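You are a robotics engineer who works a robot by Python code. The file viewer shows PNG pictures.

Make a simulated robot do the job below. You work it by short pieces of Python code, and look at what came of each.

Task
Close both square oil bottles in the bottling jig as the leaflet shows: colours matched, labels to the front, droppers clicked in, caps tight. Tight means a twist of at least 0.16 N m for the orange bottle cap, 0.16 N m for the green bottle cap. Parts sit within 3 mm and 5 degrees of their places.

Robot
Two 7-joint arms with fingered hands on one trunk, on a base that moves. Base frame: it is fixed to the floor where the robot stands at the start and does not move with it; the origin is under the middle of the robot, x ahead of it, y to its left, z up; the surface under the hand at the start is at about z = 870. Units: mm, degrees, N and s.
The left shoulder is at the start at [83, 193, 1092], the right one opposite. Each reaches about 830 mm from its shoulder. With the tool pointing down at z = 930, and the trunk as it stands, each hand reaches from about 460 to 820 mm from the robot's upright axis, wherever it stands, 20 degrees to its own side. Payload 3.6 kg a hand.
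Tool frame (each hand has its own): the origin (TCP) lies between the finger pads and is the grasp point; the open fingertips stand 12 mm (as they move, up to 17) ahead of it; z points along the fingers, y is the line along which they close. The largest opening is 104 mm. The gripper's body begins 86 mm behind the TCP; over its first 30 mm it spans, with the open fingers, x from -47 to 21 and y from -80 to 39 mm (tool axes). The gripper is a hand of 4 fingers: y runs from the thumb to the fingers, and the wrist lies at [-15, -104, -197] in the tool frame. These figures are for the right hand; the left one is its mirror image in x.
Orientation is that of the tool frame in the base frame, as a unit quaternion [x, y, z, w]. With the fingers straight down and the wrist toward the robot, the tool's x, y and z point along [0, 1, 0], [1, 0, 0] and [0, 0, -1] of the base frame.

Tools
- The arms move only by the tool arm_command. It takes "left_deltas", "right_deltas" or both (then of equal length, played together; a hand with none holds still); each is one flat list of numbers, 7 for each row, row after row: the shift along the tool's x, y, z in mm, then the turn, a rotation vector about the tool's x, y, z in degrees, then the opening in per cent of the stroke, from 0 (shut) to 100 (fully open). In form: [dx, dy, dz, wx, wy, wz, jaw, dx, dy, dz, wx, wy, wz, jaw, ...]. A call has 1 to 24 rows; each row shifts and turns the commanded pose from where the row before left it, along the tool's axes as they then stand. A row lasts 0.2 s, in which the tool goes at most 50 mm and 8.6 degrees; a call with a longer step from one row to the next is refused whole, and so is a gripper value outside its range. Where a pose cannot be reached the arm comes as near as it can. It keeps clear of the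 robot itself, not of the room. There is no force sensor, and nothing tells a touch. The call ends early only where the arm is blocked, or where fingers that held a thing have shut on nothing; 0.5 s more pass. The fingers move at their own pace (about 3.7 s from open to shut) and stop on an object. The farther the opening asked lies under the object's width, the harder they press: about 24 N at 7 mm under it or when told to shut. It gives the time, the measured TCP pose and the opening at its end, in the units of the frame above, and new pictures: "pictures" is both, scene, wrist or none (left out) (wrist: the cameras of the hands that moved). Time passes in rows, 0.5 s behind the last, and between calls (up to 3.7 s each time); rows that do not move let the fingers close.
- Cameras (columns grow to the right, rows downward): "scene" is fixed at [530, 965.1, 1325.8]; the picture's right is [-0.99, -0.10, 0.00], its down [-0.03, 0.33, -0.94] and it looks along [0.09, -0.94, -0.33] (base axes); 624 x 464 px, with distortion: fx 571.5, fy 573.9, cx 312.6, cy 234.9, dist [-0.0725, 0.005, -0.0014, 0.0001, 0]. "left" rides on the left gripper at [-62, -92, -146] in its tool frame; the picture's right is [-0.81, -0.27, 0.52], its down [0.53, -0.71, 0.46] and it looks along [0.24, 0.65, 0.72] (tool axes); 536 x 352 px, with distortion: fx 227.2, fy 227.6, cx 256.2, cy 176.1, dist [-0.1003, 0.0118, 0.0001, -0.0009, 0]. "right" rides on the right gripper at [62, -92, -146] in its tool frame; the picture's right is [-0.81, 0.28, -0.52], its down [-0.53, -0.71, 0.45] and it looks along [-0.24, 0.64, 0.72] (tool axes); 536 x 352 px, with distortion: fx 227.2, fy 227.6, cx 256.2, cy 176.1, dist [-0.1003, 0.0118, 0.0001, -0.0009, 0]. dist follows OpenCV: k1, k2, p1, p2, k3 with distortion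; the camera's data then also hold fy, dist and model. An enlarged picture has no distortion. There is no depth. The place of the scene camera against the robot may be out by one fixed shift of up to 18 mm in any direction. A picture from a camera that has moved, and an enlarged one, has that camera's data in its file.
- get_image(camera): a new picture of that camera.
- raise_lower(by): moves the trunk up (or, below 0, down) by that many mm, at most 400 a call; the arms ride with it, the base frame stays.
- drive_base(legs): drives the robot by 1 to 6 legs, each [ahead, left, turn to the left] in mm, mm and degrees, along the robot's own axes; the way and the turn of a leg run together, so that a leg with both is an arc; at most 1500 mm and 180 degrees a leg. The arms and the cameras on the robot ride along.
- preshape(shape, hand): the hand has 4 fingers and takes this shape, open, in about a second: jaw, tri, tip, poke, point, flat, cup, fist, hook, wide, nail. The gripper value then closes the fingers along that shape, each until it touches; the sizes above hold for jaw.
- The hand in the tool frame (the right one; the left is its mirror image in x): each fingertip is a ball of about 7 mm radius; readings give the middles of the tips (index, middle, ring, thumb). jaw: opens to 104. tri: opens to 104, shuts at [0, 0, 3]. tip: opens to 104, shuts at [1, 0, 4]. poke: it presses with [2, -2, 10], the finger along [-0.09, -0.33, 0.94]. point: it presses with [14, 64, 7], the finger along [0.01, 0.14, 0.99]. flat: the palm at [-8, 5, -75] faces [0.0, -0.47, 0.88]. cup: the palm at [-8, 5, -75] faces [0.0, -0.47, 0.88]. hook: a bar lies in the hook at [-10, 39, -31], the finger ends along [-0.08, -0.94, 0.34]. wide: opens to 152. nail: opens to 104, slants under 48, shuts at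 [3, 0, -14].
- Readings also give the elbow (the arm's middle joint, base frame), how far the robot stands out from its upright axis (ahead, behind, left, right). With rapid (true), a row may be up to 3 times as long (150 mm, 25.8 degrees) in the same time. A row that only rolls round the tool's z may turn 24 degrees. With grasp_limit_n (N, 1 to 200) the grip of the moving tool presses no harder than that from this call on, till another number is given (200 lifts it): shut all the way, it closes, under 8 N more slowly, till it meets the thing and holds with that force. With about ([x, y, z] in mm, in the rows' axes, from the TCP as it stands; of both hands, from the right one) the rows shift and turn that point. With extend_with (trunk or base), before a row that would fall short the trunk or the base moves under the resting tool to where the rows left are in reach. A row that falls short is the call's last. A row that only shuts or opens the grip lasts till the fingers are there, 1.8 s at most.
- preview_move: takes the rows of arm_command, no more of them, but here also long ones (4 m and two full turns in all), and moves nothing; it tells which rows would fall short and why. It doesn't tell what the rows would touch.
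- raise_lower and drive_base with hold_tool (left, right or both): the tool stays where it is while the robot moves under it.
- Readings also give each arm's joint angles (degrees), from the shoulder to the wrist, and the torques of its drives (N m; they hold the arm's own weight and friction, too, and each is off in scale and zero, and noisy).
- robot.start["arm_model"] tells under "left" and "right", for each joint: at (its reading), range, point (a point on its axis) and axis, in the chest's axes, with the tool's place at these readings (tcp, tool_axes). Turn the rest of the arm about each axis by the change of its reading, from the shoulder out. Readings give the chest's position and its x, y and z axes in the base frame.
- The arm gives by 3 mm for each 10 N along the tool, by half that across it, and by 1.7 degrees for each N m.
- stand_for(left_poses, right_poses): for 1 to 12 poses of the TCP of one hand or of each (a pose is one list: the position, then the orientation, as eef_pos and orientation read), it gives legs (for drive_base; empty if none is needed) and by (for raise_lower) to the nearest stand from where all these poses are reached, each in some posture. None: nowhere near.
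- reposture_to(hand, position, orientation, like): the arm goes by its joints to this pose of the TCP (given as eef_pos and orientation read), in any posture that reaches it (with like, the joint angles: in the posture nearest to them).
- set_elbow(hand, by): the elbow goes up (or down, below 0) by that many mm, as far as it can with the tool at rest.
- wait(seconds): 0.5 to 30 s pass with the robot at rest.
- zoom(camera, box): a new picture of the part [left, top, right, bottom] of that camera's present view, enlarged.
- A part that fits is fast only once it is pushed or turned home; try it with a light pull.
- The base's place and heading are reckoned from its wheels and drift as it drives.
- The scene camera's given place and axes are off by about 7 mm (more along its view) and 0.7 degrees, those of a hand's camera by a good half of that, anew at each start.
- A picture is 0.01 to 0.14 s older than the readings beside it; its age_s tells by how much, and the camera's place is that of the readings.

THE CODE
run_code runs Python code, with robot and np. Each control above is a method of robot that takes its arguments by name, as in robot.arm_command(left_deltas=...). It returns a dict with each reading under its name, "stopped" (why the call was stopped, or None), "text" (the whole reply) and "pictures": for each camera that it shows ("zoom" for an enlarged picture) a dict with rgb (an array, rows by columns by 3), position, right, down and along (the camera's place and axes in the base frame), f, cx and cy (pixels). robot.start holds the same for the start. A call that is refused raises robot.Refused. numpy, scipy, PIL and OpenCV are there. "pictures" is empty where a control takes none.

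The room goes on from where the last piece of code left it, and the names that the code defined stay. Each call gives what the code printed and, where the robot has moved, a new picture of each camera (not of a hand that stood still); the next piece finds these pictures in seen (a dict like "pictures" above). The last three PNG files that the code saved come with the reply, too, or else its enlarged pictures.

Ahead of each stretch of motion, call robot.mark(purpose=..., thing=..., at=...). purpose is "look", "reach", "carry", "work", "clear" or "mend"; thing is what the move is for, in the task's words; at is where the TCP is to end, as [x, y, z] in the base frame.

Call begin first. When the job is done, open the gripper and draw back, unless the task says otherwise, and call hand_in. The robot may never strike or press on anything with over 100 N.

Request:
begin()

```text
The code runs in /workdir/runs/start0.
t: 0.0
left_eef_pos: [452.0, 211.3, 1145.2]
left_orientation: [0.707, 0.707, 0.0, 0.0]
left_gripper_width: 103.5
left_shape: jaw
left_fingertips: [[-6.4, 57.5, 2.4], [10.3, 59.1, 3.9], [27.4, 60.3, 1.3], [-0.6, -58.9, 2.5]]
left_joint angles: [132.3, 52.9, -46.8, 116.7, 83.6, -115.2, 56.0]
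left_joint torques: [8.7, -0.66, 6.49, -2.58, -0.39, 0.34, -0.05]
left_elbow: [281.6, 428.9, 1146.2]
right_eef_pos: [523.3, -225.3, 1205.2]
right_orientation: [0.707, 0.707, 0.0, 0.0]
right_gripper_width: 103.7
right_shape: jaw
right_fingertips: [[5.2, 58.1, 3.0], [-11.8, 58.5, 3.7], [-27.7, 59.2, -0.8], [0.0, -58.8, 1.8]]
right_joint angles: [139.3, 43.0, -50.1, 92.2, -105.7, 115.0, -139.7]
right_joint torques: [13.65, -0.51, 6.09, 1.65, -0.58, -0.23, -0.12]
right_elbow: [311.3, -388.0, 1177.5]
trunk travel left (down, up): [-323.0, 213.0]
robot x, y, heading: [0.3, -1.6, 0.2]
stands out: [598.0, 280.0, 506.0, 468.0]
chest position: [65.7, -0.2, 1103.2]
chest axes: [[0.8378, 0.0, -0.5459], [0.0, 1.0, 0.0], [0.5459, 0.0, 0.8378]]
at 0 s; pictures: scene, right, left
```

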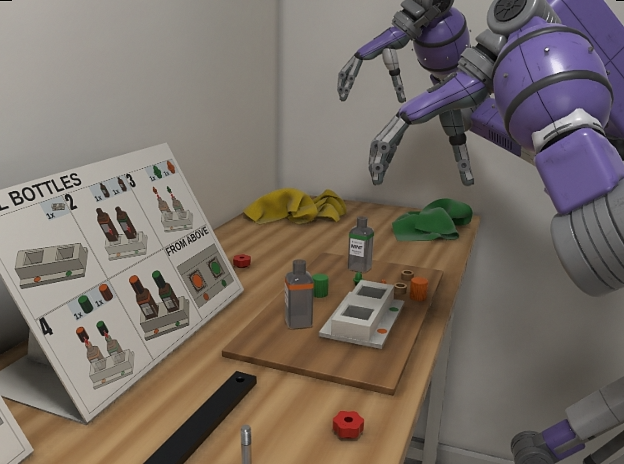

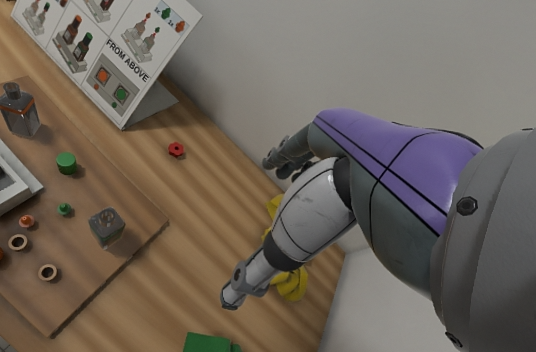

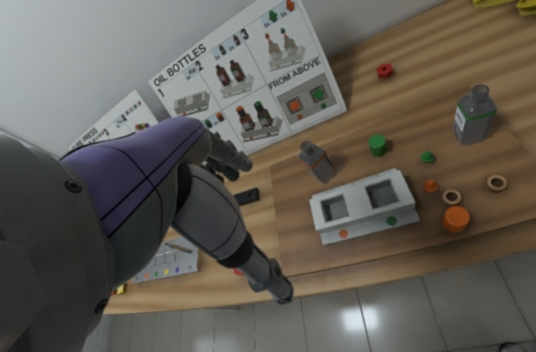

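```python
from PIL import Image
import cv2, json
def sv(p,n):
    Image.fromarray(p['rgb'] if isinstance(p,dict) else p).save(n+'.png')
def zm(cam,box,n=None):
    r=robot.zoom(camera=cam,box=box)
    p=r['pictures']['zoom']
    if n: sv(p,n)
    return p
a=zm('scene',[0,135,250,425],'a')
b=zm('left',[140,0,350,160],'b')
c=zm('scene',[260,200,460,360],'c')
print({k:(v if k!='rgb' else v.shape) for k,v in a.items()})
print(robot.start.keys())
print(robot.start['arm_model'])
for k,p in robot.start['pictures'].items(): print(k,{k:(v if k!='rgb' else v.shape) for k,v in p.items()})
```

```text
{'position': array([ 530. ,  965.1, 1325.8]), 'right': array([-0.995 , -0.0997,  0.    ]), 'down': array([-0.0329,  0.3283, -0.944 ]), 'along': array([ 0.0941, -0.9393, -0.33  ]), 'f': 880.7, 'cx': 506.0, 'cy': 156.5, 'age_s': 0.109, 'rgb': (458, 624, 3)}
dict_keys(['stopped', 'text', 't', 'left_eef_pos', 'left_orientation', 'left_gripper_width', 'left_shape', 'left_fingertips', 'left_joint angles', 'left_joint torques', 'left_elbow', 'right_eef_pos', 'right_orientation', 'right_gripper_width', 'right_shape', 'right_fingertips', 'right_joint angles', 'right_joint torques', 'right_elbow', 'trunk travel left (down, up)', 'robot x, y, heading', 'stands out', 'chest position', 'chest axes', 'pictures', 'arm_model'])
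{'left': {'at': [132.33, 52.9, -46.82, 116.68, 83.56, -115.17, 56.05], 'range': [[-66.0, 170.0], [-23.0, 147.0], [-147.0, 147.0], [2.0, 144.0], [-164.0, 164.0], [-115.0, 115.0], [-172.0, 172.0]], 'point': [[20.0, 124.6, 0.0], [20.0, 192.6, 0.0], [61.7, 267.3, 38.0], [158.2, 428.6, 152.9], [148.4, 374.4, 232.4], [103.8, 227.3, 353.7], [155.5, 227.3, 335.0]], 'axis': [[0.0, -1.0, 0.0], [-0.6734, 0.0, 0.7393], [-0.4459, -0.7976, -0.4062], [0.8945, -0.4128, -0.1715], [0.2279, 0.7511, -0.6196], [-0.2818, -0.5582, -0.7804], [-0.9404, -0.0005, 0.3399]], 'slides': [False, False, False, False, False, False, False], 'tcp': [299.1, 212.4, 245.6], 'tool_axes': [[-0.0003, 1.0, 0.0004], [0.8375, 0.0001, 0.5465], [0.5465, 0.0005, -0.8375]]}, 'right': {'at': [139.3, 43.02, -50.1, 92.17, -105.66, 115.01, -139.7], 'range': [[-66.0, 170.0], [-23.0, 147.0], [-147.0, 147.0], [2.0, 144.0], [-164.0, 164.0], [-115.0, 115.0], [-172.0, 172.0]], 'point': [[20.0, -124.6, 0.0], [20.0, -192.6, 0.0], [64.6, -256.5, 51.9], [164.5, -389.1, 196.7], [163.2, -354.3, 286.9], [131.3, -239.5, 442.3], [183.1, -239.5, 423.6]], 'axis': [[0.0, -1.0, 0.0], [0.7581, 0.0, -0.6521], [0.4768, -0.6822, 0.5543], [-0.867, -0.469, 0.1685], [-0.163, 0.5864, 0.7935], [-0.2195, 0.7625, -0.6086], [0.9406, -0.0002, -0.3395]], 'slides': [False, False, False, False, False, False, False], 'tcp': [326.6, -224.5, 334.3], 'tool_axes': [[0.0001, 1.0, -0.0002], [0.8372, 0.0, 0.5469], [0.5469, -0.0003, -0.8372]]}}
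scene {'position': array([ 530. ,  965.1, 1325.8]), 'right': array([-0.995 , -0.0997,  0.    ]), 'down': array([-0.0329,  0.3283, -0.944 ]), 'along': array([ 0.0941, -0.9393, -0.33  ]), 'f': 571.5, 'cx': 312.6, 'cy': 234.9, 'fy': 573.9, 'dist': array([-0.0725,  0.005 , -0.0014,  0.0001,  0.    ]), 'model': 'radial', 'age_s': 0.109, 'rgb': (464, 624, 3)}
right {'position': array([ 429.5, -162.1, 1350.5]), 'right': array([ 0.2746, -0.8104,  0.5175]), 'down': array([-0.7125, -0.5329, -0.4564]), 'along': array([ 0.6456, -0.2434, -0.7238]), 'f': 227.2, 'cx': 256.2, 'cy': 176.1, 'fy': 227.6, 'dist': array([-1.003e-01,  1.180e-02,  1.000e-04, -9.000e-04,  0.000e+00]), 'model': 'radial', 'age_s': 0.029, 'rgb': (352, 536, 3)}
left {'position': array([ 357.3,  149.7, 1291.8]), 'right': array([-0.276 , -0.8098, -0.5176]), 'down': array([-0.7129,  0.5337, -0.4549]), 'along': array([ 0.6446,  0.2436, -0.7246]), 'f': 227.2, 'cx': 256.2, 'cy': 176.1, 'fy': 227.6, 'dist': array([-1.003e-01,  1.180e-02,  1.000e-04, -9.000e-04,  0.000e+00]), 'model': 'radial', 'age_s': 0.041, 'rgb': (352, 536, 3)}
at 0 s; pictures: a.png, b.png, c.png
```

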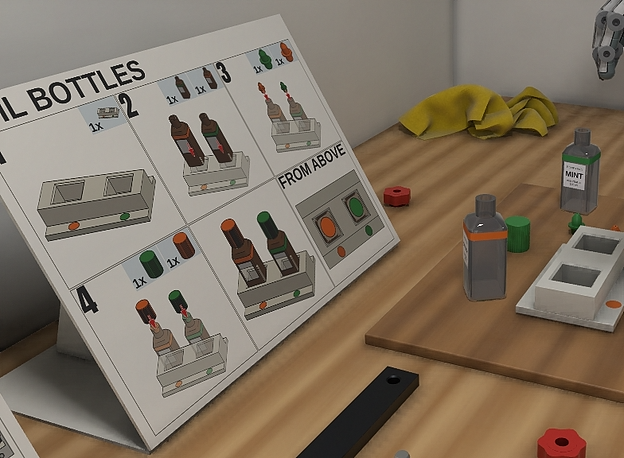

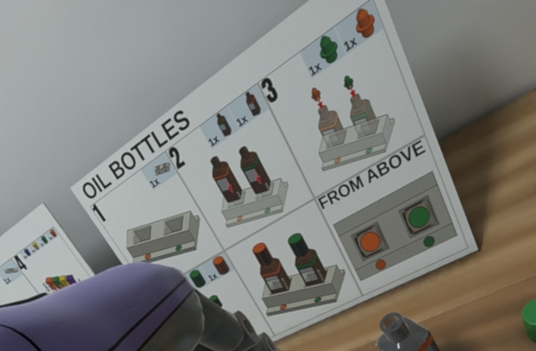

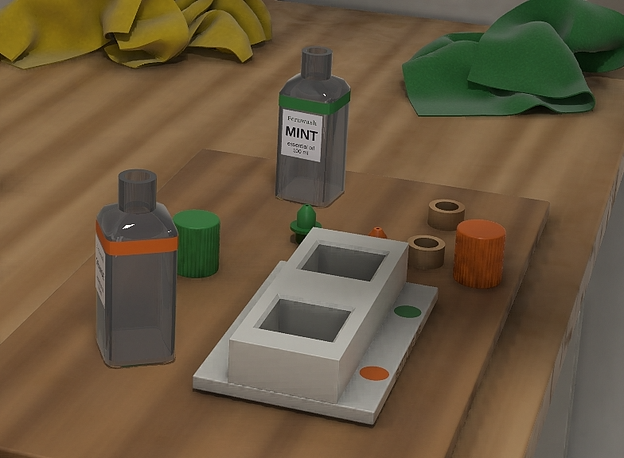

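```python
a=zm('scene',[70,175,170,275],'a')
b=zm('scene',[130,150,220,245],'b')
c=zm('scene',[110,240,245,365],'c')
```

```text
at 0 s; pictures: a.png, b.png, c.png
```

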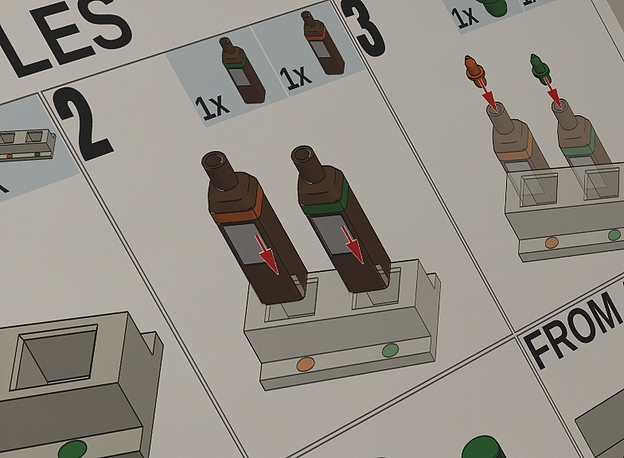

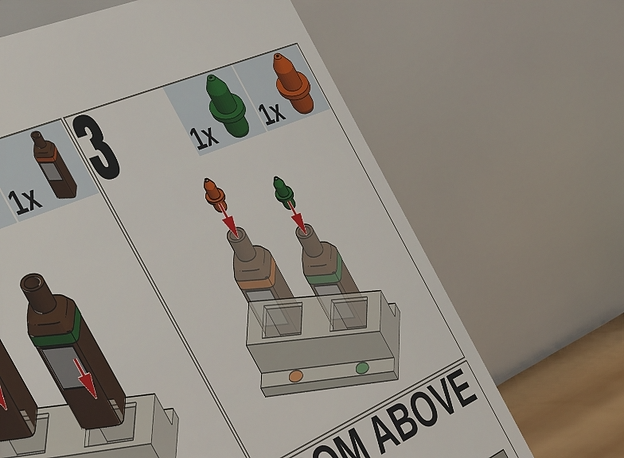

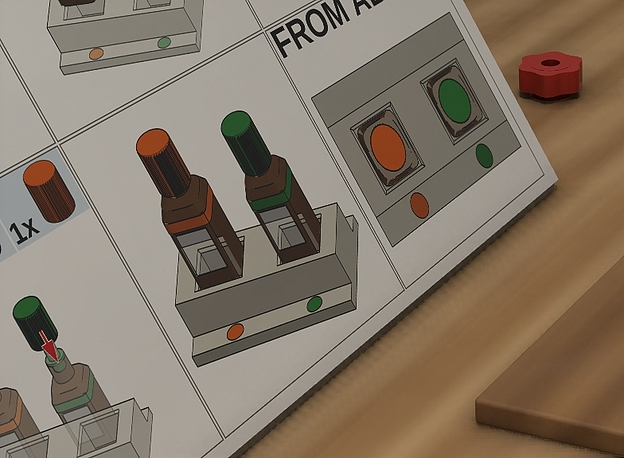

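```python
a=zm('left',[400,130,520,240],'a')
b=zm('right',[0,140,140,300],'b')
c=zm('left',[290,125,430,250],'c')
```

```text
at 0 s; pictures: a.png, b.png, c.png
```

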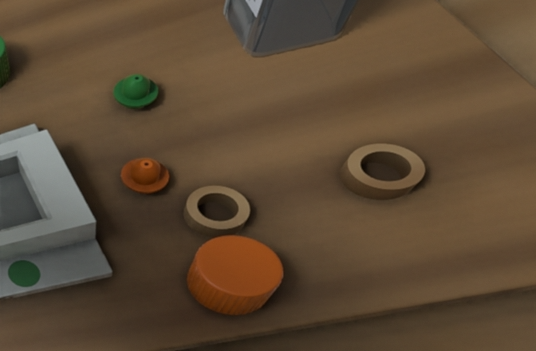

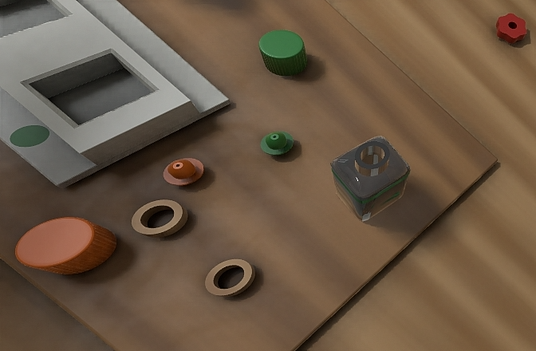

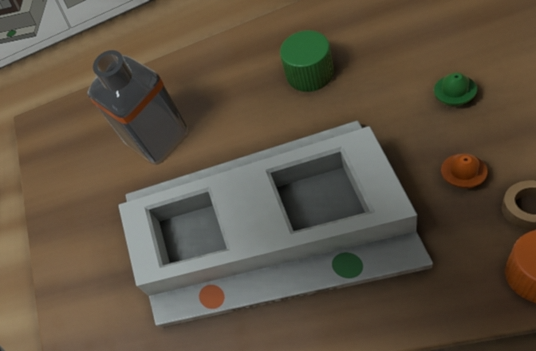

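```python
from scipy.spatial.transform import Rotation as Rot
from scipy.optimize import least_squares
np.set_printoptions(precision=2,suppress=True,linewidth=160)
def ray(p,u,v):
    fx=p['f']; fy=p.get('fy',fx)
    if 'dist' in p and p['dist'] is not None:
        K=np.array([[fx,0,p['cx']],[0,fy,p['cy']],[0,0,1]])
        x,y=cv2.undistortPointsIter(np.array([[[u,v]]],float),K,np.array(p['dist'],float),None,None,(3,100,1e-10))[0,0]
    else:
        x=(u-p['cx'])/fx; y=(v-p['cy'])/fy
    d=np.array(p['along'])+x*np.array(p['right'])+y*np.array(p['down'])
    return np.array(p['position'],float),d/np.linalg.norm(d)
def onz(p,u,v,z):
    o,d=ray(p,u,v); return o+d*(z-o[2])/d[2]
def proj(p,X):
    X=np.atleast_2d(np.array(X,float))-p['position']
    z=X@p['along']; x=X@p['right']/z; y=X@p['down']/z
    if 'dist' in p and p['dist'] is not None:
        k1,k2,p1,p2,k3=p['dist']; r2=x*x+y*y; s=1+k1*r2+k2*r2**2+k3*r2**3
        x,y=x*s+2*p1*x*y+p2*(r2+2*x*x), y*s+p1*(r2+2*y*y)+2*p2*x*y
    return np.c_[p['cx']+p['f']*x,p['cy']+p.get('fy',p['f'])*y]
def tri(obs):
    A=np.zeros((3,3));b=np.zeros(3);R=[]
    for p,u,v in obs:
        o,d=ray(p,u,v);M=np.eye(3)-np.outer(d,d);A+=M;b+=M@o;R.append((o,M))
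    X=np.linalg.solve(A,b)
    return X,[round(float(np.linalg.norm(M@(X-o))),1) for o,M in R]
S1=zm('scene',[310,260,414,355],'a')
S2=zm('scene',[260,250,345,335],'b')
S3=zm('scene',[335,208,439,305],'c')
for p in (S1,S2,S3): print(p['f'],p['cx'],p['cy'],p['rgb'].shape)
```

```text
2745.6 73.0 -120.0 (458, 624, 3)
3084.0 366.6 -81.4 (458, 624, 3)
2700.6 -41.0 126.6 (458, 624, 3)
at 0 s; pictures: a.png, b.png, c.png
```

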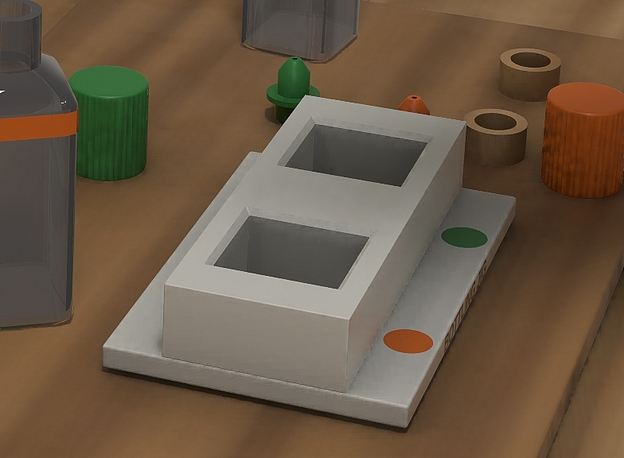

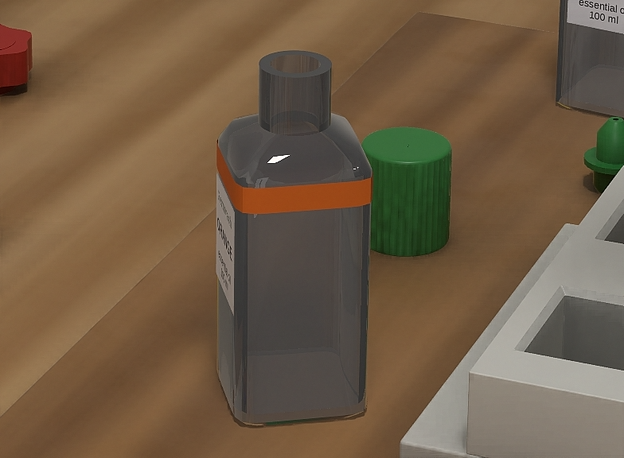

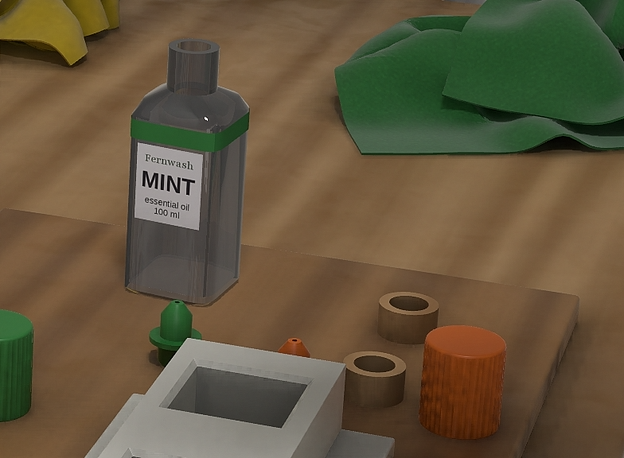

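```python
L1=zm('left',[303,160,425,250],'a')
L2=zm('left',[410,140,515,240],'b')
L3=zm('left',[435,75,520,155],'c')
for p in (L1,L2,L3): print(p['f'],p['cx'],p['cy'],p['rgb'].shape)
```

```text
825.3 -147.9 62.3 (351, 536, 3)
679.7 -431.3 126.2 (351, 536, 3)
807.5 -637.9 431.2 (351, 536, 3)
at 0 s; pictures: a.png, b.png, c.png
```

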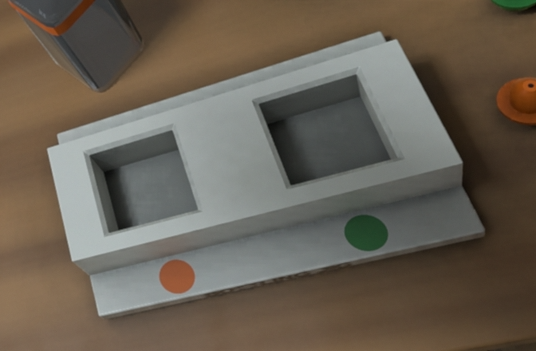

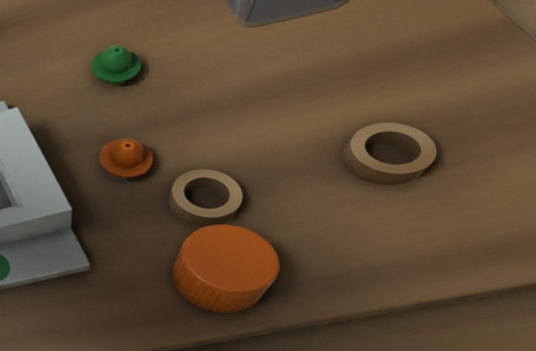

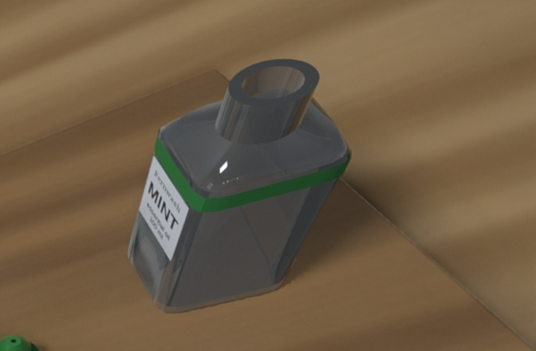

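```python
R1=zm('right',[0,185,85,290],'a')
R2=zm('right',[45,140,140,255],'b')
R3=zm('right',[0,70,90,200],'c')
for p in (R1,R2,R3): print(p['f'],p['cx'],p['cy'],p['rgb'].shape)
```

```text
634.7 946.0 -26.3 (351, 536, 3)
625.2 755.7 109.3 (351, 536, 3)
521.1 816.8 287.8 (351, 536, 3)
at 0 s; pictures: a.png, b.png, c.png
```

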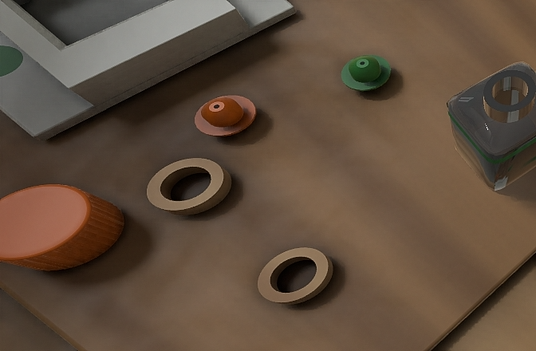

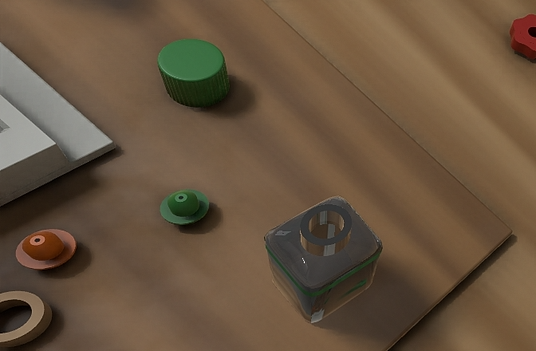

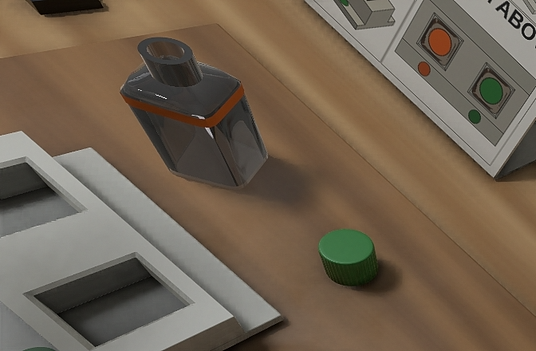

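```python
L4=zm('left',[290,125,395,195],'a')
pts={
'gdrop':[(S1,295,60),(S3,177,301),(L2,117,50),(R1,364,63),(R2,181,198)],
'odrop':[(S1,414,98),(S3,295,341),(L2,128,145),(R1,216,106),(R2,37,240)],
'ring1':[(S1,496,122),(S3,374,364),(L2,206,192),(R1,186,184)],
'ring2':[(S1,531,59),(S3,409,303),(L2,393,147),(R1,296,275)],
'ocap':[(S3,465,340),(L2,230,256)],
'gcap':[(S1,109,81),(S2,408,144),(R2,191,59),(R3,346,245)],
'gneck':[(S3,194,46),(L3,274,82),(R2,325,226)],
'oneck':[(S2,295,64),(R3,165,50)],
'gdot':[(S1,464,237),(L1,366,233)],
'odot':[(S1,408,341),(L1,177,276)],
'topFL':[(S1,349,320),(L1,72,262)],
'topBL':[(S1,164,283),(L1,47,148),(R3,21,131)],
'topBR':[(S1,305,95),(L1,398,39),(R3,235,317)],
'topFR':[(S1,466,121),(L1,463,163),(R1,66,89)],
'baseFR':[(S1,517,197),(L1,485,233),(R1,32,136)],
'baseFL':[(S1,408,408),(L1,98,314)],
'baseBL':[(S1,103,346),(L1,57,134),(R3,91,148)],
'baseBR':[(S1,251,152),(L1,380,32),(R3,281,317),(R2,114,143)],
}
for k,o in pts.items(): print(k,*tri(o))
```

```text
gdrop [536.26 -14.39 910.22] [6.0, 6.4, 3.2, 4.3, 5.0]
odrop [490.77  16.73 910.2 ] [6.4, 6.2, 3.0, 4.9, 5.0]
ring1 [460.69   3.66 896.34] [4.8, 5.2, 3.4, 6.8]
ring2 [444.06 -59.97 895.77] [4.7, 4.9, 3.2, 6.6]
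ocap [430.03  21.82 915.01] [4.0, 4.0]
gcap [604.82  36.85 919.84] [5.1, 4.9, 5.2, 4.8]
gneck [533.81 -95.89 989.47] [5.9, 2.0, 4.0]
oneck [627.88 151.14 992.81] [4.8, 4.8]
gdot [476.07  95.93 891.92] [4.7, 4.7]
odot [496.49 172.91 892.1 ] [4.8, 4.8]
topFL [515.9  209.33 917.88] [5.1, 5.1]
topBL [571.11 196.06 920.98] [7.5, 3.9, 4.6]
topBR [530.69  41.75 919.73] [6.9, 3.0, 4.3]
topFR [472.58  57.58 920.2 ] [7.2, 2.5, 5.1]
baseFR [453.48  63.01 893.96] [7.1, 2.8, 4.6]
baseFL [497.47 213.97 891.53] [4.3, 4.3]
baseBL [590.51 190.82 894.45] [7.8, 4.0, 4.7]
baseBR [548.65  37.38 893.52] [8.3, 1.8, 3.8, 2.9]
at 0 s; pictures: a.png
```

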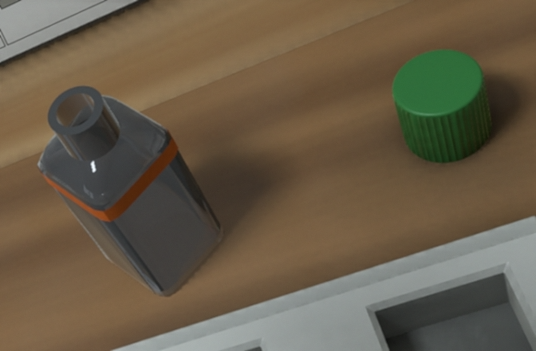

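```python
F1=zm('scene',[355,105,490,200],'a')
F2=zm('left',[190,130,320,310],'b')
F3=zm('right',[200,130,330,320],'c')
def toolpose(r,h):
    return np.array(r[h+'_eef_pos'],float),Rot.from_quat(r[h+'_orientation']).as_matrix()
def tips(r,h):
    p,R=toolpose(r,h); return p+np.array(r[h+'_fingertips'])@R.T
def drawpts(p,X,n,rad=None,col=(255,0,0)):
    im=p['rgb'].copy()
    for x,(u,v) in zip(np.atleast_2d(X),proj(p,X)):
        cv2.circle(im,(int(round(u)),int(round(v))),1,col,-1)
        if rad: cv2.circle(im,(int(round(u)),int(round(v))),int(round(rad*p['f']/((x-p['position'])@p['along']))),col,1)
    sv(im,n)
drawpts(F1,tips(robot.start,'left'),'a',7)
drawpts(F2,tips(robot.start,'left'),'b',7)
drawpts(F3,tips(robot.start,'right'),'c',7)
print(robot.start['left_orientation'],robot.start['left_eef_pos'])
```

```text
[0.707, 0.707, 0.0, 0.0] [452.0, 211.3, 1145.2]
at 0 s; pictures: a.png, b.png, c.png
```

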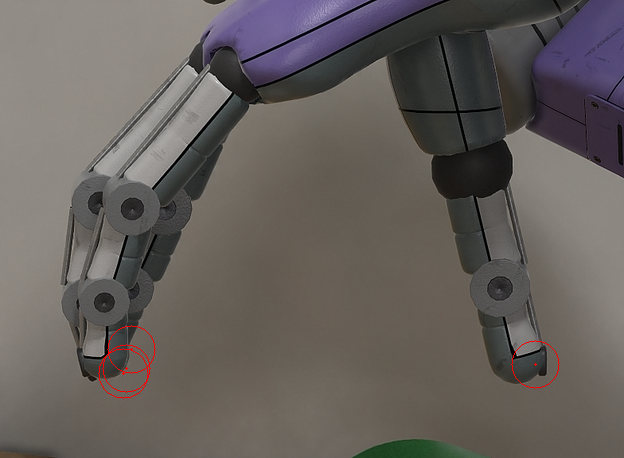

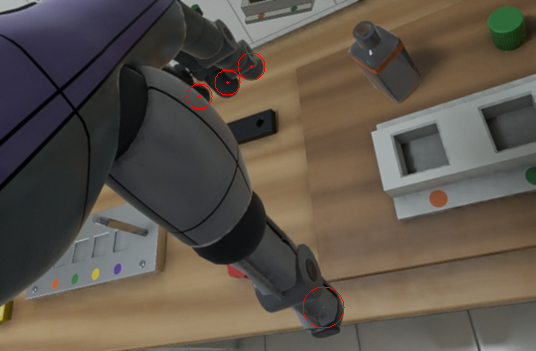

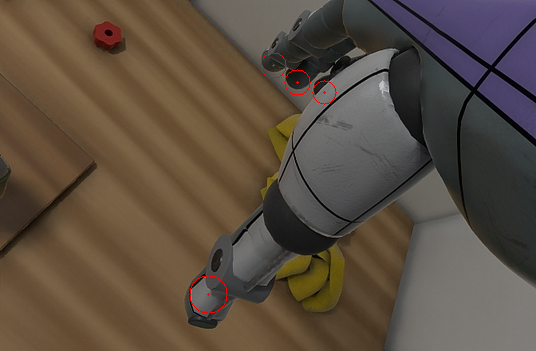

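```python
F4=zm('scene',[325,50,425,115],'a')
F5=zm('scene',[365,140,480,195],'b')
drawpts(F4,tips(robot.start,'right'),'a',7)
drawpts(F5,tips(robot.start,'left'),'b',7)
print(proj(F4,tips(robot.start,'right')),proj(F5,tips(robot.start,'left')))
print(proj(F2,tips(robot.start,'left')),proj(F3,tips(robot.start,'right')))
S5=zm('scene',[210,240,455,400],'c')
```

```text
[[127.42 337.28]
 [128.49 334.  ]
 [128.8  315.35]
 [486.4  335.65]] [[100.41 288.81]
 [ 94.8  310.54]
 [ 91.33 317.09]
 [576.38 305.91]]
[[251.43  65.67]
 [226.96  82.28]
 [198.53  95.6 ]
 [322.51 306.83]] [[272.81  64.86]
 [296.54  81.53]
 [323.78  92.08]
 [208.35 293.56]]
at 0 s; pictures: a.png, b.png, c.png
```

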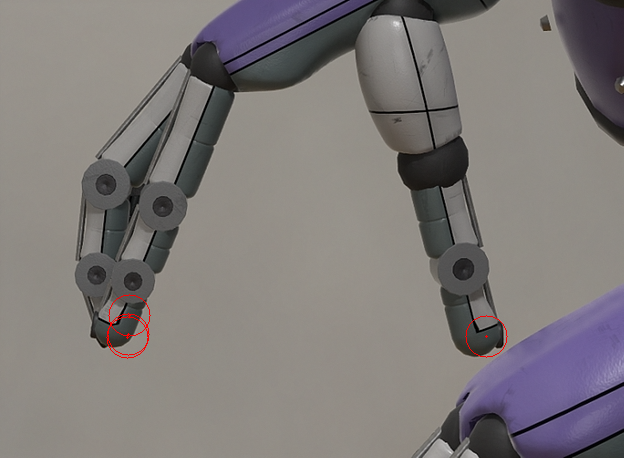

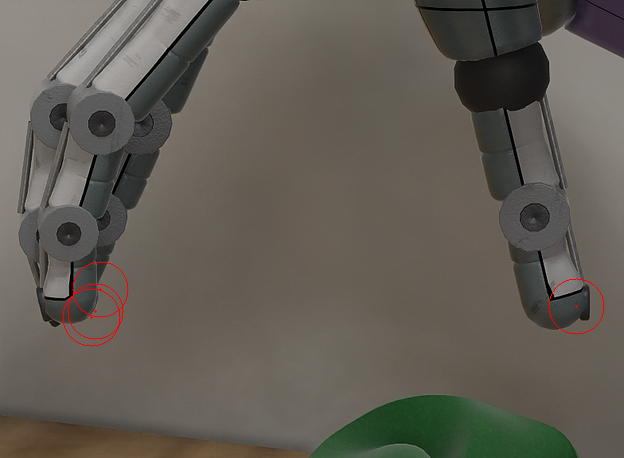

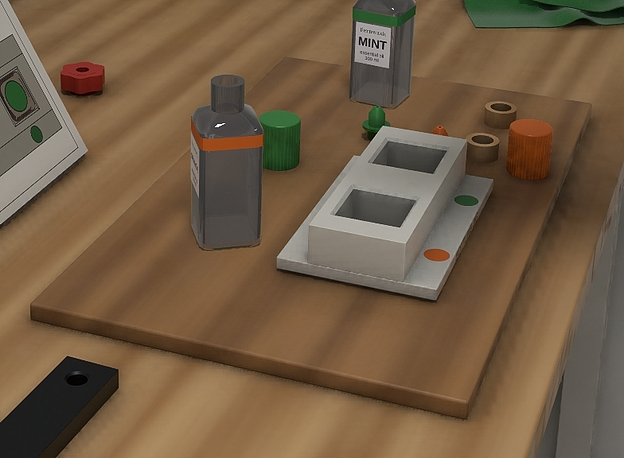

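```python
for p in (S1,S2,S3,S5,F1,F4,F5): p['cam']='scene'
for p in (L1,L2,L3,L4,F2): p['cam']='left'
for p in (R1,R2,R3,F3): p['cam']='right'
CAL={c:np.zeros(6) for c in ('scene','left','right')}
def cor(p,cal=None,extra=None):
    c=(cal or CAL)[p['cam']]
    if extra is not None: c=c+extra
    R=np.c_[p['right'],p['down'],p['along']]
    U,_,Vt=np.linalg.svd(R);R=U@Vt
    q=dict(p); q['position']=p['position']+R@c[:3]
    R2=R@Rot.from_rotvec(np.radians(c[3:])).as_matrix()
    q['right'],q['down'],q['along']=R2.T
    return q
def rz(a): return Rot.from_euler('z',a,degrees=True).as_matrix()
# jig frame: x back (away from robot), y left
JN=['cx','cy','yaw','L','W','zt','Wb','zb','sp','po','dx']
J0=np.array([522,126,-14.8,158,60,920,98,893,79,44,38.])
def jigpts(J):
    cx,cy,yaw,L,W,zt,Wb,zb,sp,po,dx=J
    d={}
    for n,sx,sy in (('FL',-1,1),('FR',-1,-1),('BL',1,1),('BR',1,-1)):
        d['top'+n]=[sx*W/2,sy*L/2,zt]; d['base'+n]=[sx*Wb/2,sy*L/2,zb]
        d['op'+n]=[sx*po/2,sp/2+sy*po/2,zt]; d['gp'+n]=[sx*po/2,-sp/2+sy*po/2,zt]
    d['odot']=[-dx,sp/2,zb]; d['gdot']=[-dx,-sp/2,zb]
    d['op']=[0,sp/2,zt]; d['gp']=[0,-sp/2,zt]
    R=rz(yaw)
    return {k:R@np.array(v)+[cx,cy,0] for k,v in d.items()}
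pts['gcap'].append((L4,439,82)); pts['oneck'].append((L4,77,111))
pts.update({
'opBL':[(S1,204,264),(L1,83,152)],
'opFL':[(S1,340,290),(L1,104,236)],
'opFR':[(S1,377,231),(L1,202,211)],
'opBR':[(S1,246,207),(L1,175,124),(R3,86,209)],
'gpBL':[(S1,276,166),(L1,251,99),(R3,136,252)],
'gpFL':[(S1,403,187),(L1,287,189),(R3,24,293)],
'gpFR':[(S1,434,137),(L1,404,158)],
'gpBR':[(S1,311,117),(L1,361,67),(R3,195,302)],
})
tl,tr=tips(robot.start,'left'),tips(robot.start,'right')
known=[(F5,553,301,tl[3],1.5),(F5,71,297,tl[2],1.5),(F4,475,334,tr[3],1.5),(F4,119,326,tr[0],1.5),
       (F2,249,66,tl[0],1.5),(F2,226,83,tl[1],1.5),(F2,319,313,tl[3],1.5),(F3,273,62,tr[0],1.5),(F3,296,79,tr[1],1.5),(F3,205,302,tr[3],1.5)]
def BA(verbose=True):
    global CAL,J,P
    free=[k for k in pts if k not in jigpts(J0)]
    x0=np.r_[np.zeros(18),J0,np.concatenate([tri(pts[k])[0] for k in free])]
    def un(x):
        cal={c:x[6*i:6*i+6] for i,c in enumerate(('scene','left','right'))}
        J=x[18:18+len(J0)]; P=jigpts(J)
        for i,k in enumerate(free): P[k]=x[18+len(J0)+3*i:][:3]
        return cal,J,P
    def res(x,lab=None):
        cal,J,P=un(x); r=[]; cache={}
        def C(p):
            if id(p) not in cache: cache[id(p)]=cor(p,cal)
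            return cache[id(p)]
        for k,o in pts.items():
            for p,u,v in o:
                e=(proj(C(p),P[k])[0]-[u,v])/1.0; r+=list(e)
                if lab is not None: lab.append((k,p['cam'],e))
        for p,u,v,X,s in known:
            q=C(p); e=(proj(q,X)[0]-[u,v])*((X-q['position'])@q['along'])/q['f']/s; r+=list(e)
            if lab is not None: lab.append(('known',p['cam'],e))
        r+=list(cal['scene']/[10,10,13,.6,.6,.6])+list(cal['left']/[2.5,2.5,3,.3,.3,.3])+list(cal['right']/[2.5,2.5,3,.3,.3,.3])
        for a,b in (('gdrop','odrop'),('ring1','ring2'),('ocap','gcap'),('gneck','oneck')): r.append((P[a][2]-P[b][2])/0.3)
        return np.array(r)
    s=least_squares(res,x0,loss='soft_l1',f_scale=2)
    CAL,J,P=un(s.x); lab=[]; res(s.x,lab)
    sd=np.sqrt(np.diag(np.linalg.inv(s.jac.T@s.jac)))
    if verbose:
        print(CAL); print(dict(zip(JN,J.round(2)))); print(sd[:29])
        for k in free+['op','gp']: print(k,P[k])
        print([ (a,b,e.round(1)) for a,b,e in lab if np.abs(e).max()>1.2 or a=='known'])
BA()
```

```text
{'scene': array([ 4.95,  7.4 ,  2.93,  0.17,  0.14, -0.9 ]), 'left': array([ 0.62, -0.98, -2.19,  0.08, -0.04,  0.09]), 'right': array([ 0.47,  1.09,  6.96, -0.05, -0.02, -0.09])}
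{'cx': np.float64(520.32), 'cy': np.float64(123.97), 'yaw': np.float64(-14.79), 'L': np.float64(159.67), 'W': np.float64(60.1), 'zt': np.float64(917.44), 'Wb': np.float64(99.69), 'zb': np.float64(891.31), 'sp': np.float64(80.09), 'po': np.float64(44.65), 'dx': np.float64(39.82)}
[2.39 1.64 3.64 0.09 0.13 0.11 0.99 1.09 1.07 0.17 0.16 0.12 0.95 0.96 1.41 0.16 0.17 0.12 0.83 0.88 0.14 0.59 0.33 1.32 0.44 1.42 0.36 0.21 0.25]
gdrop [533.95 -17.85 907.72]
odrop [488.55  13.25 907.67]
ring1 [457.13   0.89 894.36]
ring2 [440.64 -62.65 894.34]
ocap [425.68  21.43 915.63]
gcap [601.28  32.04 915.79]
gneck [532.28 -99.21 987.94]
oneck [624.74 145.78 987.84]
op [530.54 162.69 917.44]
gp [510.1   85.26 917.44]
[('gdrop', 'scene', array([-0.1,  1.6])), ('gcap', 'right', array([0.3, 1.5])), ('oneck', 'left', array([-0.9, -1.5])), ('gdot', 'scene', array([0.1, 1.3])), ('odot', 'scene', array([-0.5,  1.2])), ('topBR', 'left', array([-1.3,  0.1])), ('topBR', 'right', array([-1.3, -0.8])), ('baseFR', 'left', array([ 0.5, -1.8])), ('baseFL', 'scene', array([-0.4, -1.4])), ('baseFL', 'left', array([0.5, 2. ])), ('baseBL', 'right', array([-0.4, -1.4])), ('baseBR', 'right', array([ 0., -2.])), ('opBR', 'right', array([1.6, 0.9])), ('gpBL', 'left', array([1.4, 0.9])), ('gpFL', 'right', array([-1.6,  0.6])), ('gpBR', 'scene', array([ 1.4, -0.4])), ('gpBR', 'left', array([-1.4,  0.4])), ('gpBR', 'right', array([-0. ,  1.7])), ('known', 'scene', array([ 0.5, -0.6])), ('known', 'scene', array([-0.3,  0.5])), ('known', 'scene', array([ 0.3, -0.6])), ('known', 'scene', array([-0.4,  0.2])), ('known', 'left', array([0.6, 0.8])), ('known', 'left', array([0.2, 0.7])), ('known', 'left', array([ 0.4, -1.4])), ('known', 'right', array([-0.1, -0. ])), ('known', 'right', array([0.5, 0.1])), ('known', 'right',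 array([-0.1, -0.3]))]
at 0 s; pictures: none, as the robot has not moved
```

```python
def zm(cam,box,n=None):
    r=robot.zoom(camera=cam,box=[int(round(b)) for b in box])
    p=r['pictures']['zoom']; p['cam']=cam
    if n: sv(p,n)
    return p
def crop(p,box,s):
    # digital enlargement w/ consistent camera data
    l,t,r,b=box
    im=cv2.resize(p['rgb'][t:b,l:r],None,fx=s,fy=s,interpolation=cv2.INTER_CUBIC)
    q=dict(p); q['rgb']=im; q['f']=p['f']*s; q['cx']=(p['cx']-l+0.5)*s-0.5; q['cy']=(p['cy']-t+0.5)*s-0.5
    if 'fy' in p: q['fy']=p['fy']*s
    return q
def bright(im,g=0.7): return (255*(im/255.)**g).astype(np.uint8)
S6=zm('scene',[345,262,375,290]); sv(bright(S6['rgb']),'a')
S2c=crop(S2,[190,30,470,440],2); sv(bright(S2c['rgb']),'b')
S3c=crop(S3,[100,20,280,320],3); sv(bright(S3c['rgb']),'c')
print(S6['f'])
```

```text
8686.7
at 0 s; pictures: a.png, b.png, c.png
```

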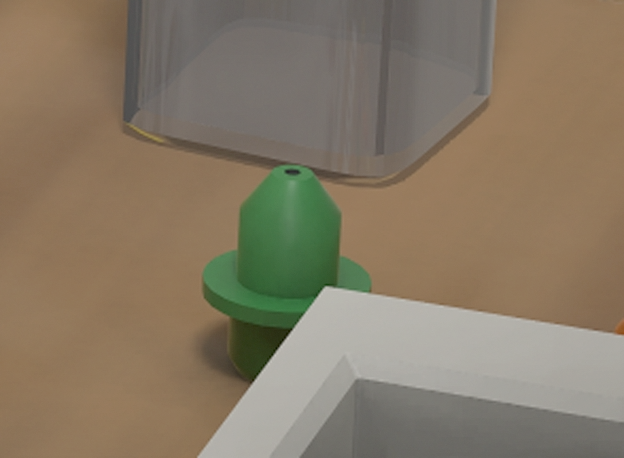

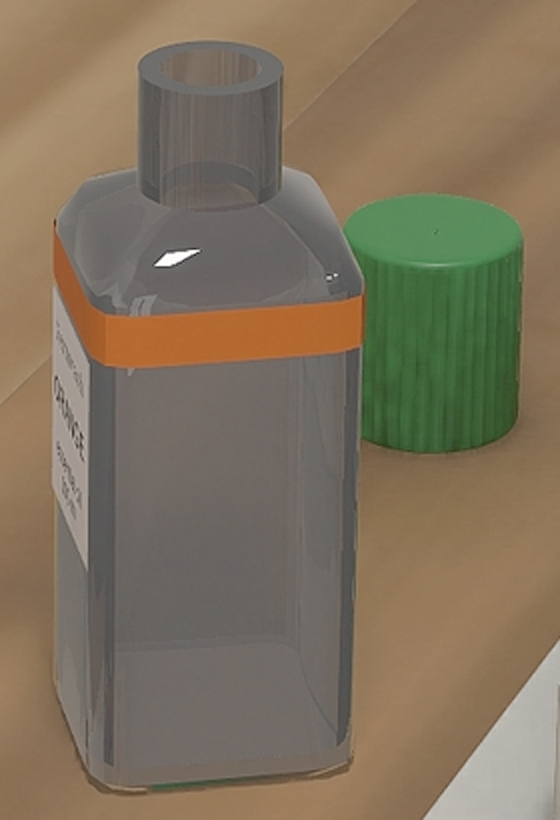

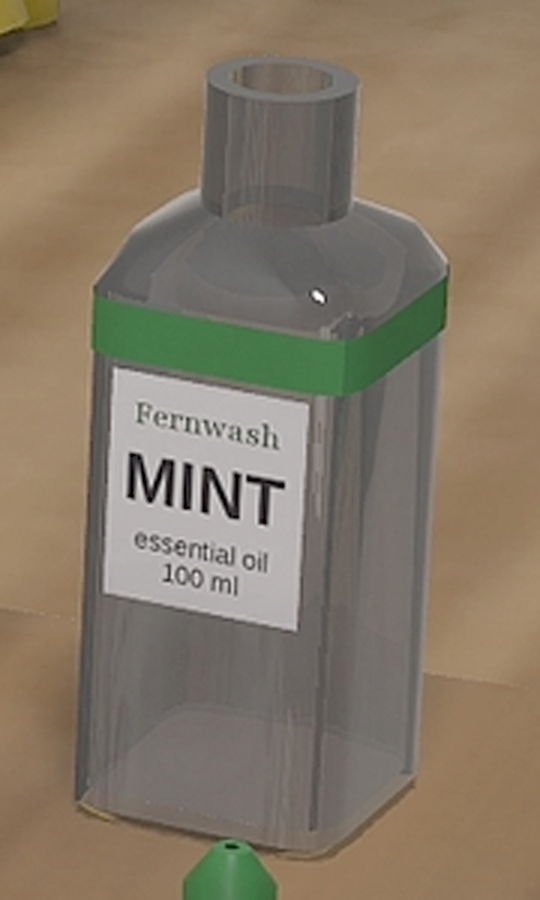

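```python
from scipy.optimize import minimize
def rsq(w,r,n=4):
    o=[]
    for k,(sx,sy) in enumerate(((1,1),(-1,1),(-1,-1),(1,-1))):
        for a in np.radians(np.linspace(90*k,90*k+90,n)):
            o.append([sx*(w/2-r)+r*np.cos(a),sy*(w/2-r)+r*np.sin(a),0])
    return np.array(o)
def circ(c,r,n=48,R=np.eye(3)):
    a=np.linspace(0,2*np.pi,n,endpoint=False); return np.array(c,float)+r*np.c_[np.cos(a),np.sin(a),0*a]@R.T
def overlay(p,loops,n=None,s=1,col=(255,0,255),g=0.75,box=None):
    q=cor(p)
    if s!=1 or box is not None: q=crop(q,box or [0,0,q['rgb'].shape[1],q['rgb'].shape[0]],s)
    im=np.ascontiguousarray(bright(q['rgb'],g))
    for L in loops:
        uv=proj(q,L)
        if len(uv)==1: cv2.circle(im,tuple(int(round(t*16)) for t in uv[0]),24,col,-1,cv2.LINE_AA,4)
        else: cv2.polylines(im,[np.round(uv*16).astype(np.int32)],True,col,1,cv2.LINE_AA,4)
    if n: sv(im,n)
    return im
def cmask(im,c):
    h=cv2.cvtColor(im,cv2.COLOR_RGB2HSV).astype(int)
    if c=='g': return ((h[...,0]>45)&(h[...,0]<85)&(h[...,1]>90)).astype(np.float32)
    return ((h[...,0]<18)&(h[...,1]>175)).astype(np.float32)
def bandmask(q,c,yaw,w,r,z0,z1,R=None):
    o=rsq(w,r)@rz(yaw).T+[c[0],c[1],0]
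    ss=3;m=np.zeros((q['rgb'].shape[0]*ss,q['rgb'].shape[1]*ss),np.uint8)
    for i in range(len(o)):
        a,b=o[i],o[(i+1)%len(o)]; n=np.array([b[1]-a[1],a[0]-b[0],0])
        if n@(q['position']-a)>0:
            uv=(proj(q,[a+[0,0,z0],b+[0,0,z0],b+[0,0,z1],a+[0,0,z1]])+0.5)*ss-0.5
            cv2.fillConvexPoly(m,np.round(uv*16).astype(np.int32),255,8,4)
    return cv2.resize(m,None,fx=1/ss,fy=1/ss,interpolation=cv2.INTER_AREA)/255.
def fitband(pics,col,x0):
    D=[]
    for p in pics:
        q=cor(p); m=bandmask(q,x0[:2],*x0[2:]); roi=cv2.dilate((m>0).astype(np.uint8),np.ones((21,21)))
        D.append((q,cmask(p['rgb'],col)*roi))
    f=lambda x:sum((cv2.GaussianBlur((bandmask(q,x[:2],*x[2:])-m),(0,0),1)**2).sum() for q,m in D)
    x0=np.array(x0,float)
    s=minimize(f,x0,method='Nelder-Mead',options=dict(initial_simplex=np.r_[[x0],x0+np.diag([1,1,4,1,1,1,1])],maxfev=500,xatol=.03,fatol=.1))
    return s.x,s.fun
GB,e=fitband([S3,L3],'g',[532.3,-99.2,67,39,4,950,958]);print(GB,e)
OB,e=fitband([S2,L4,R3],'o',[624.7,145.8,22,39,4,950,958]);print(OB,e)
ZB=883.3
def bottle(c,yaw,zb=ZB,H=104.5,w=38):
    o=rsq(w,4)@rz(yaw).T+[c[0],c[1],0]
    return [o+[0,0,zb],o+[0,0,zb+H-38],o+[0,0,zb+H-30],circ([c[0],c[1],zb+H],10),circ([c[0],c[1],zb+H],6.6),circ([c[0],c[1],zb+H-18],10)]
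def cap(c,zb=ZB,H=32.4,r=14): return [circ([c[0],c[1],zb],r),circ([c[0],c[1],zb+H],r)]
def drop(c,zb=ZB): return [circ([c[0],c[1],zb+z],r) for z,r in ((0,6.3),(8,10),(10,10),(10,6),(19,6),(24.3,2.3))]
M=bottle(GB,GB[2])+bottle(OB,OB[2])+cap(P['gcap'])+cap(P['ocap'])+drop(P['gdrop'])+drop(P['odrop'])
overlay(S2,M,'a',2,box=[190,30,470,440]);overlay(S3,M,'b',2);overlay(S6,M,'c');
```

```text
[532.35 -98.14  67.94  39.02   4.02 951.42 958.77] 71.78449043738424
[625.14 145.64  18.1   40.     4.29 951.23 958.42] 247.4638249195892
at 0 s; pictures: a.png, b.png, c.png
```

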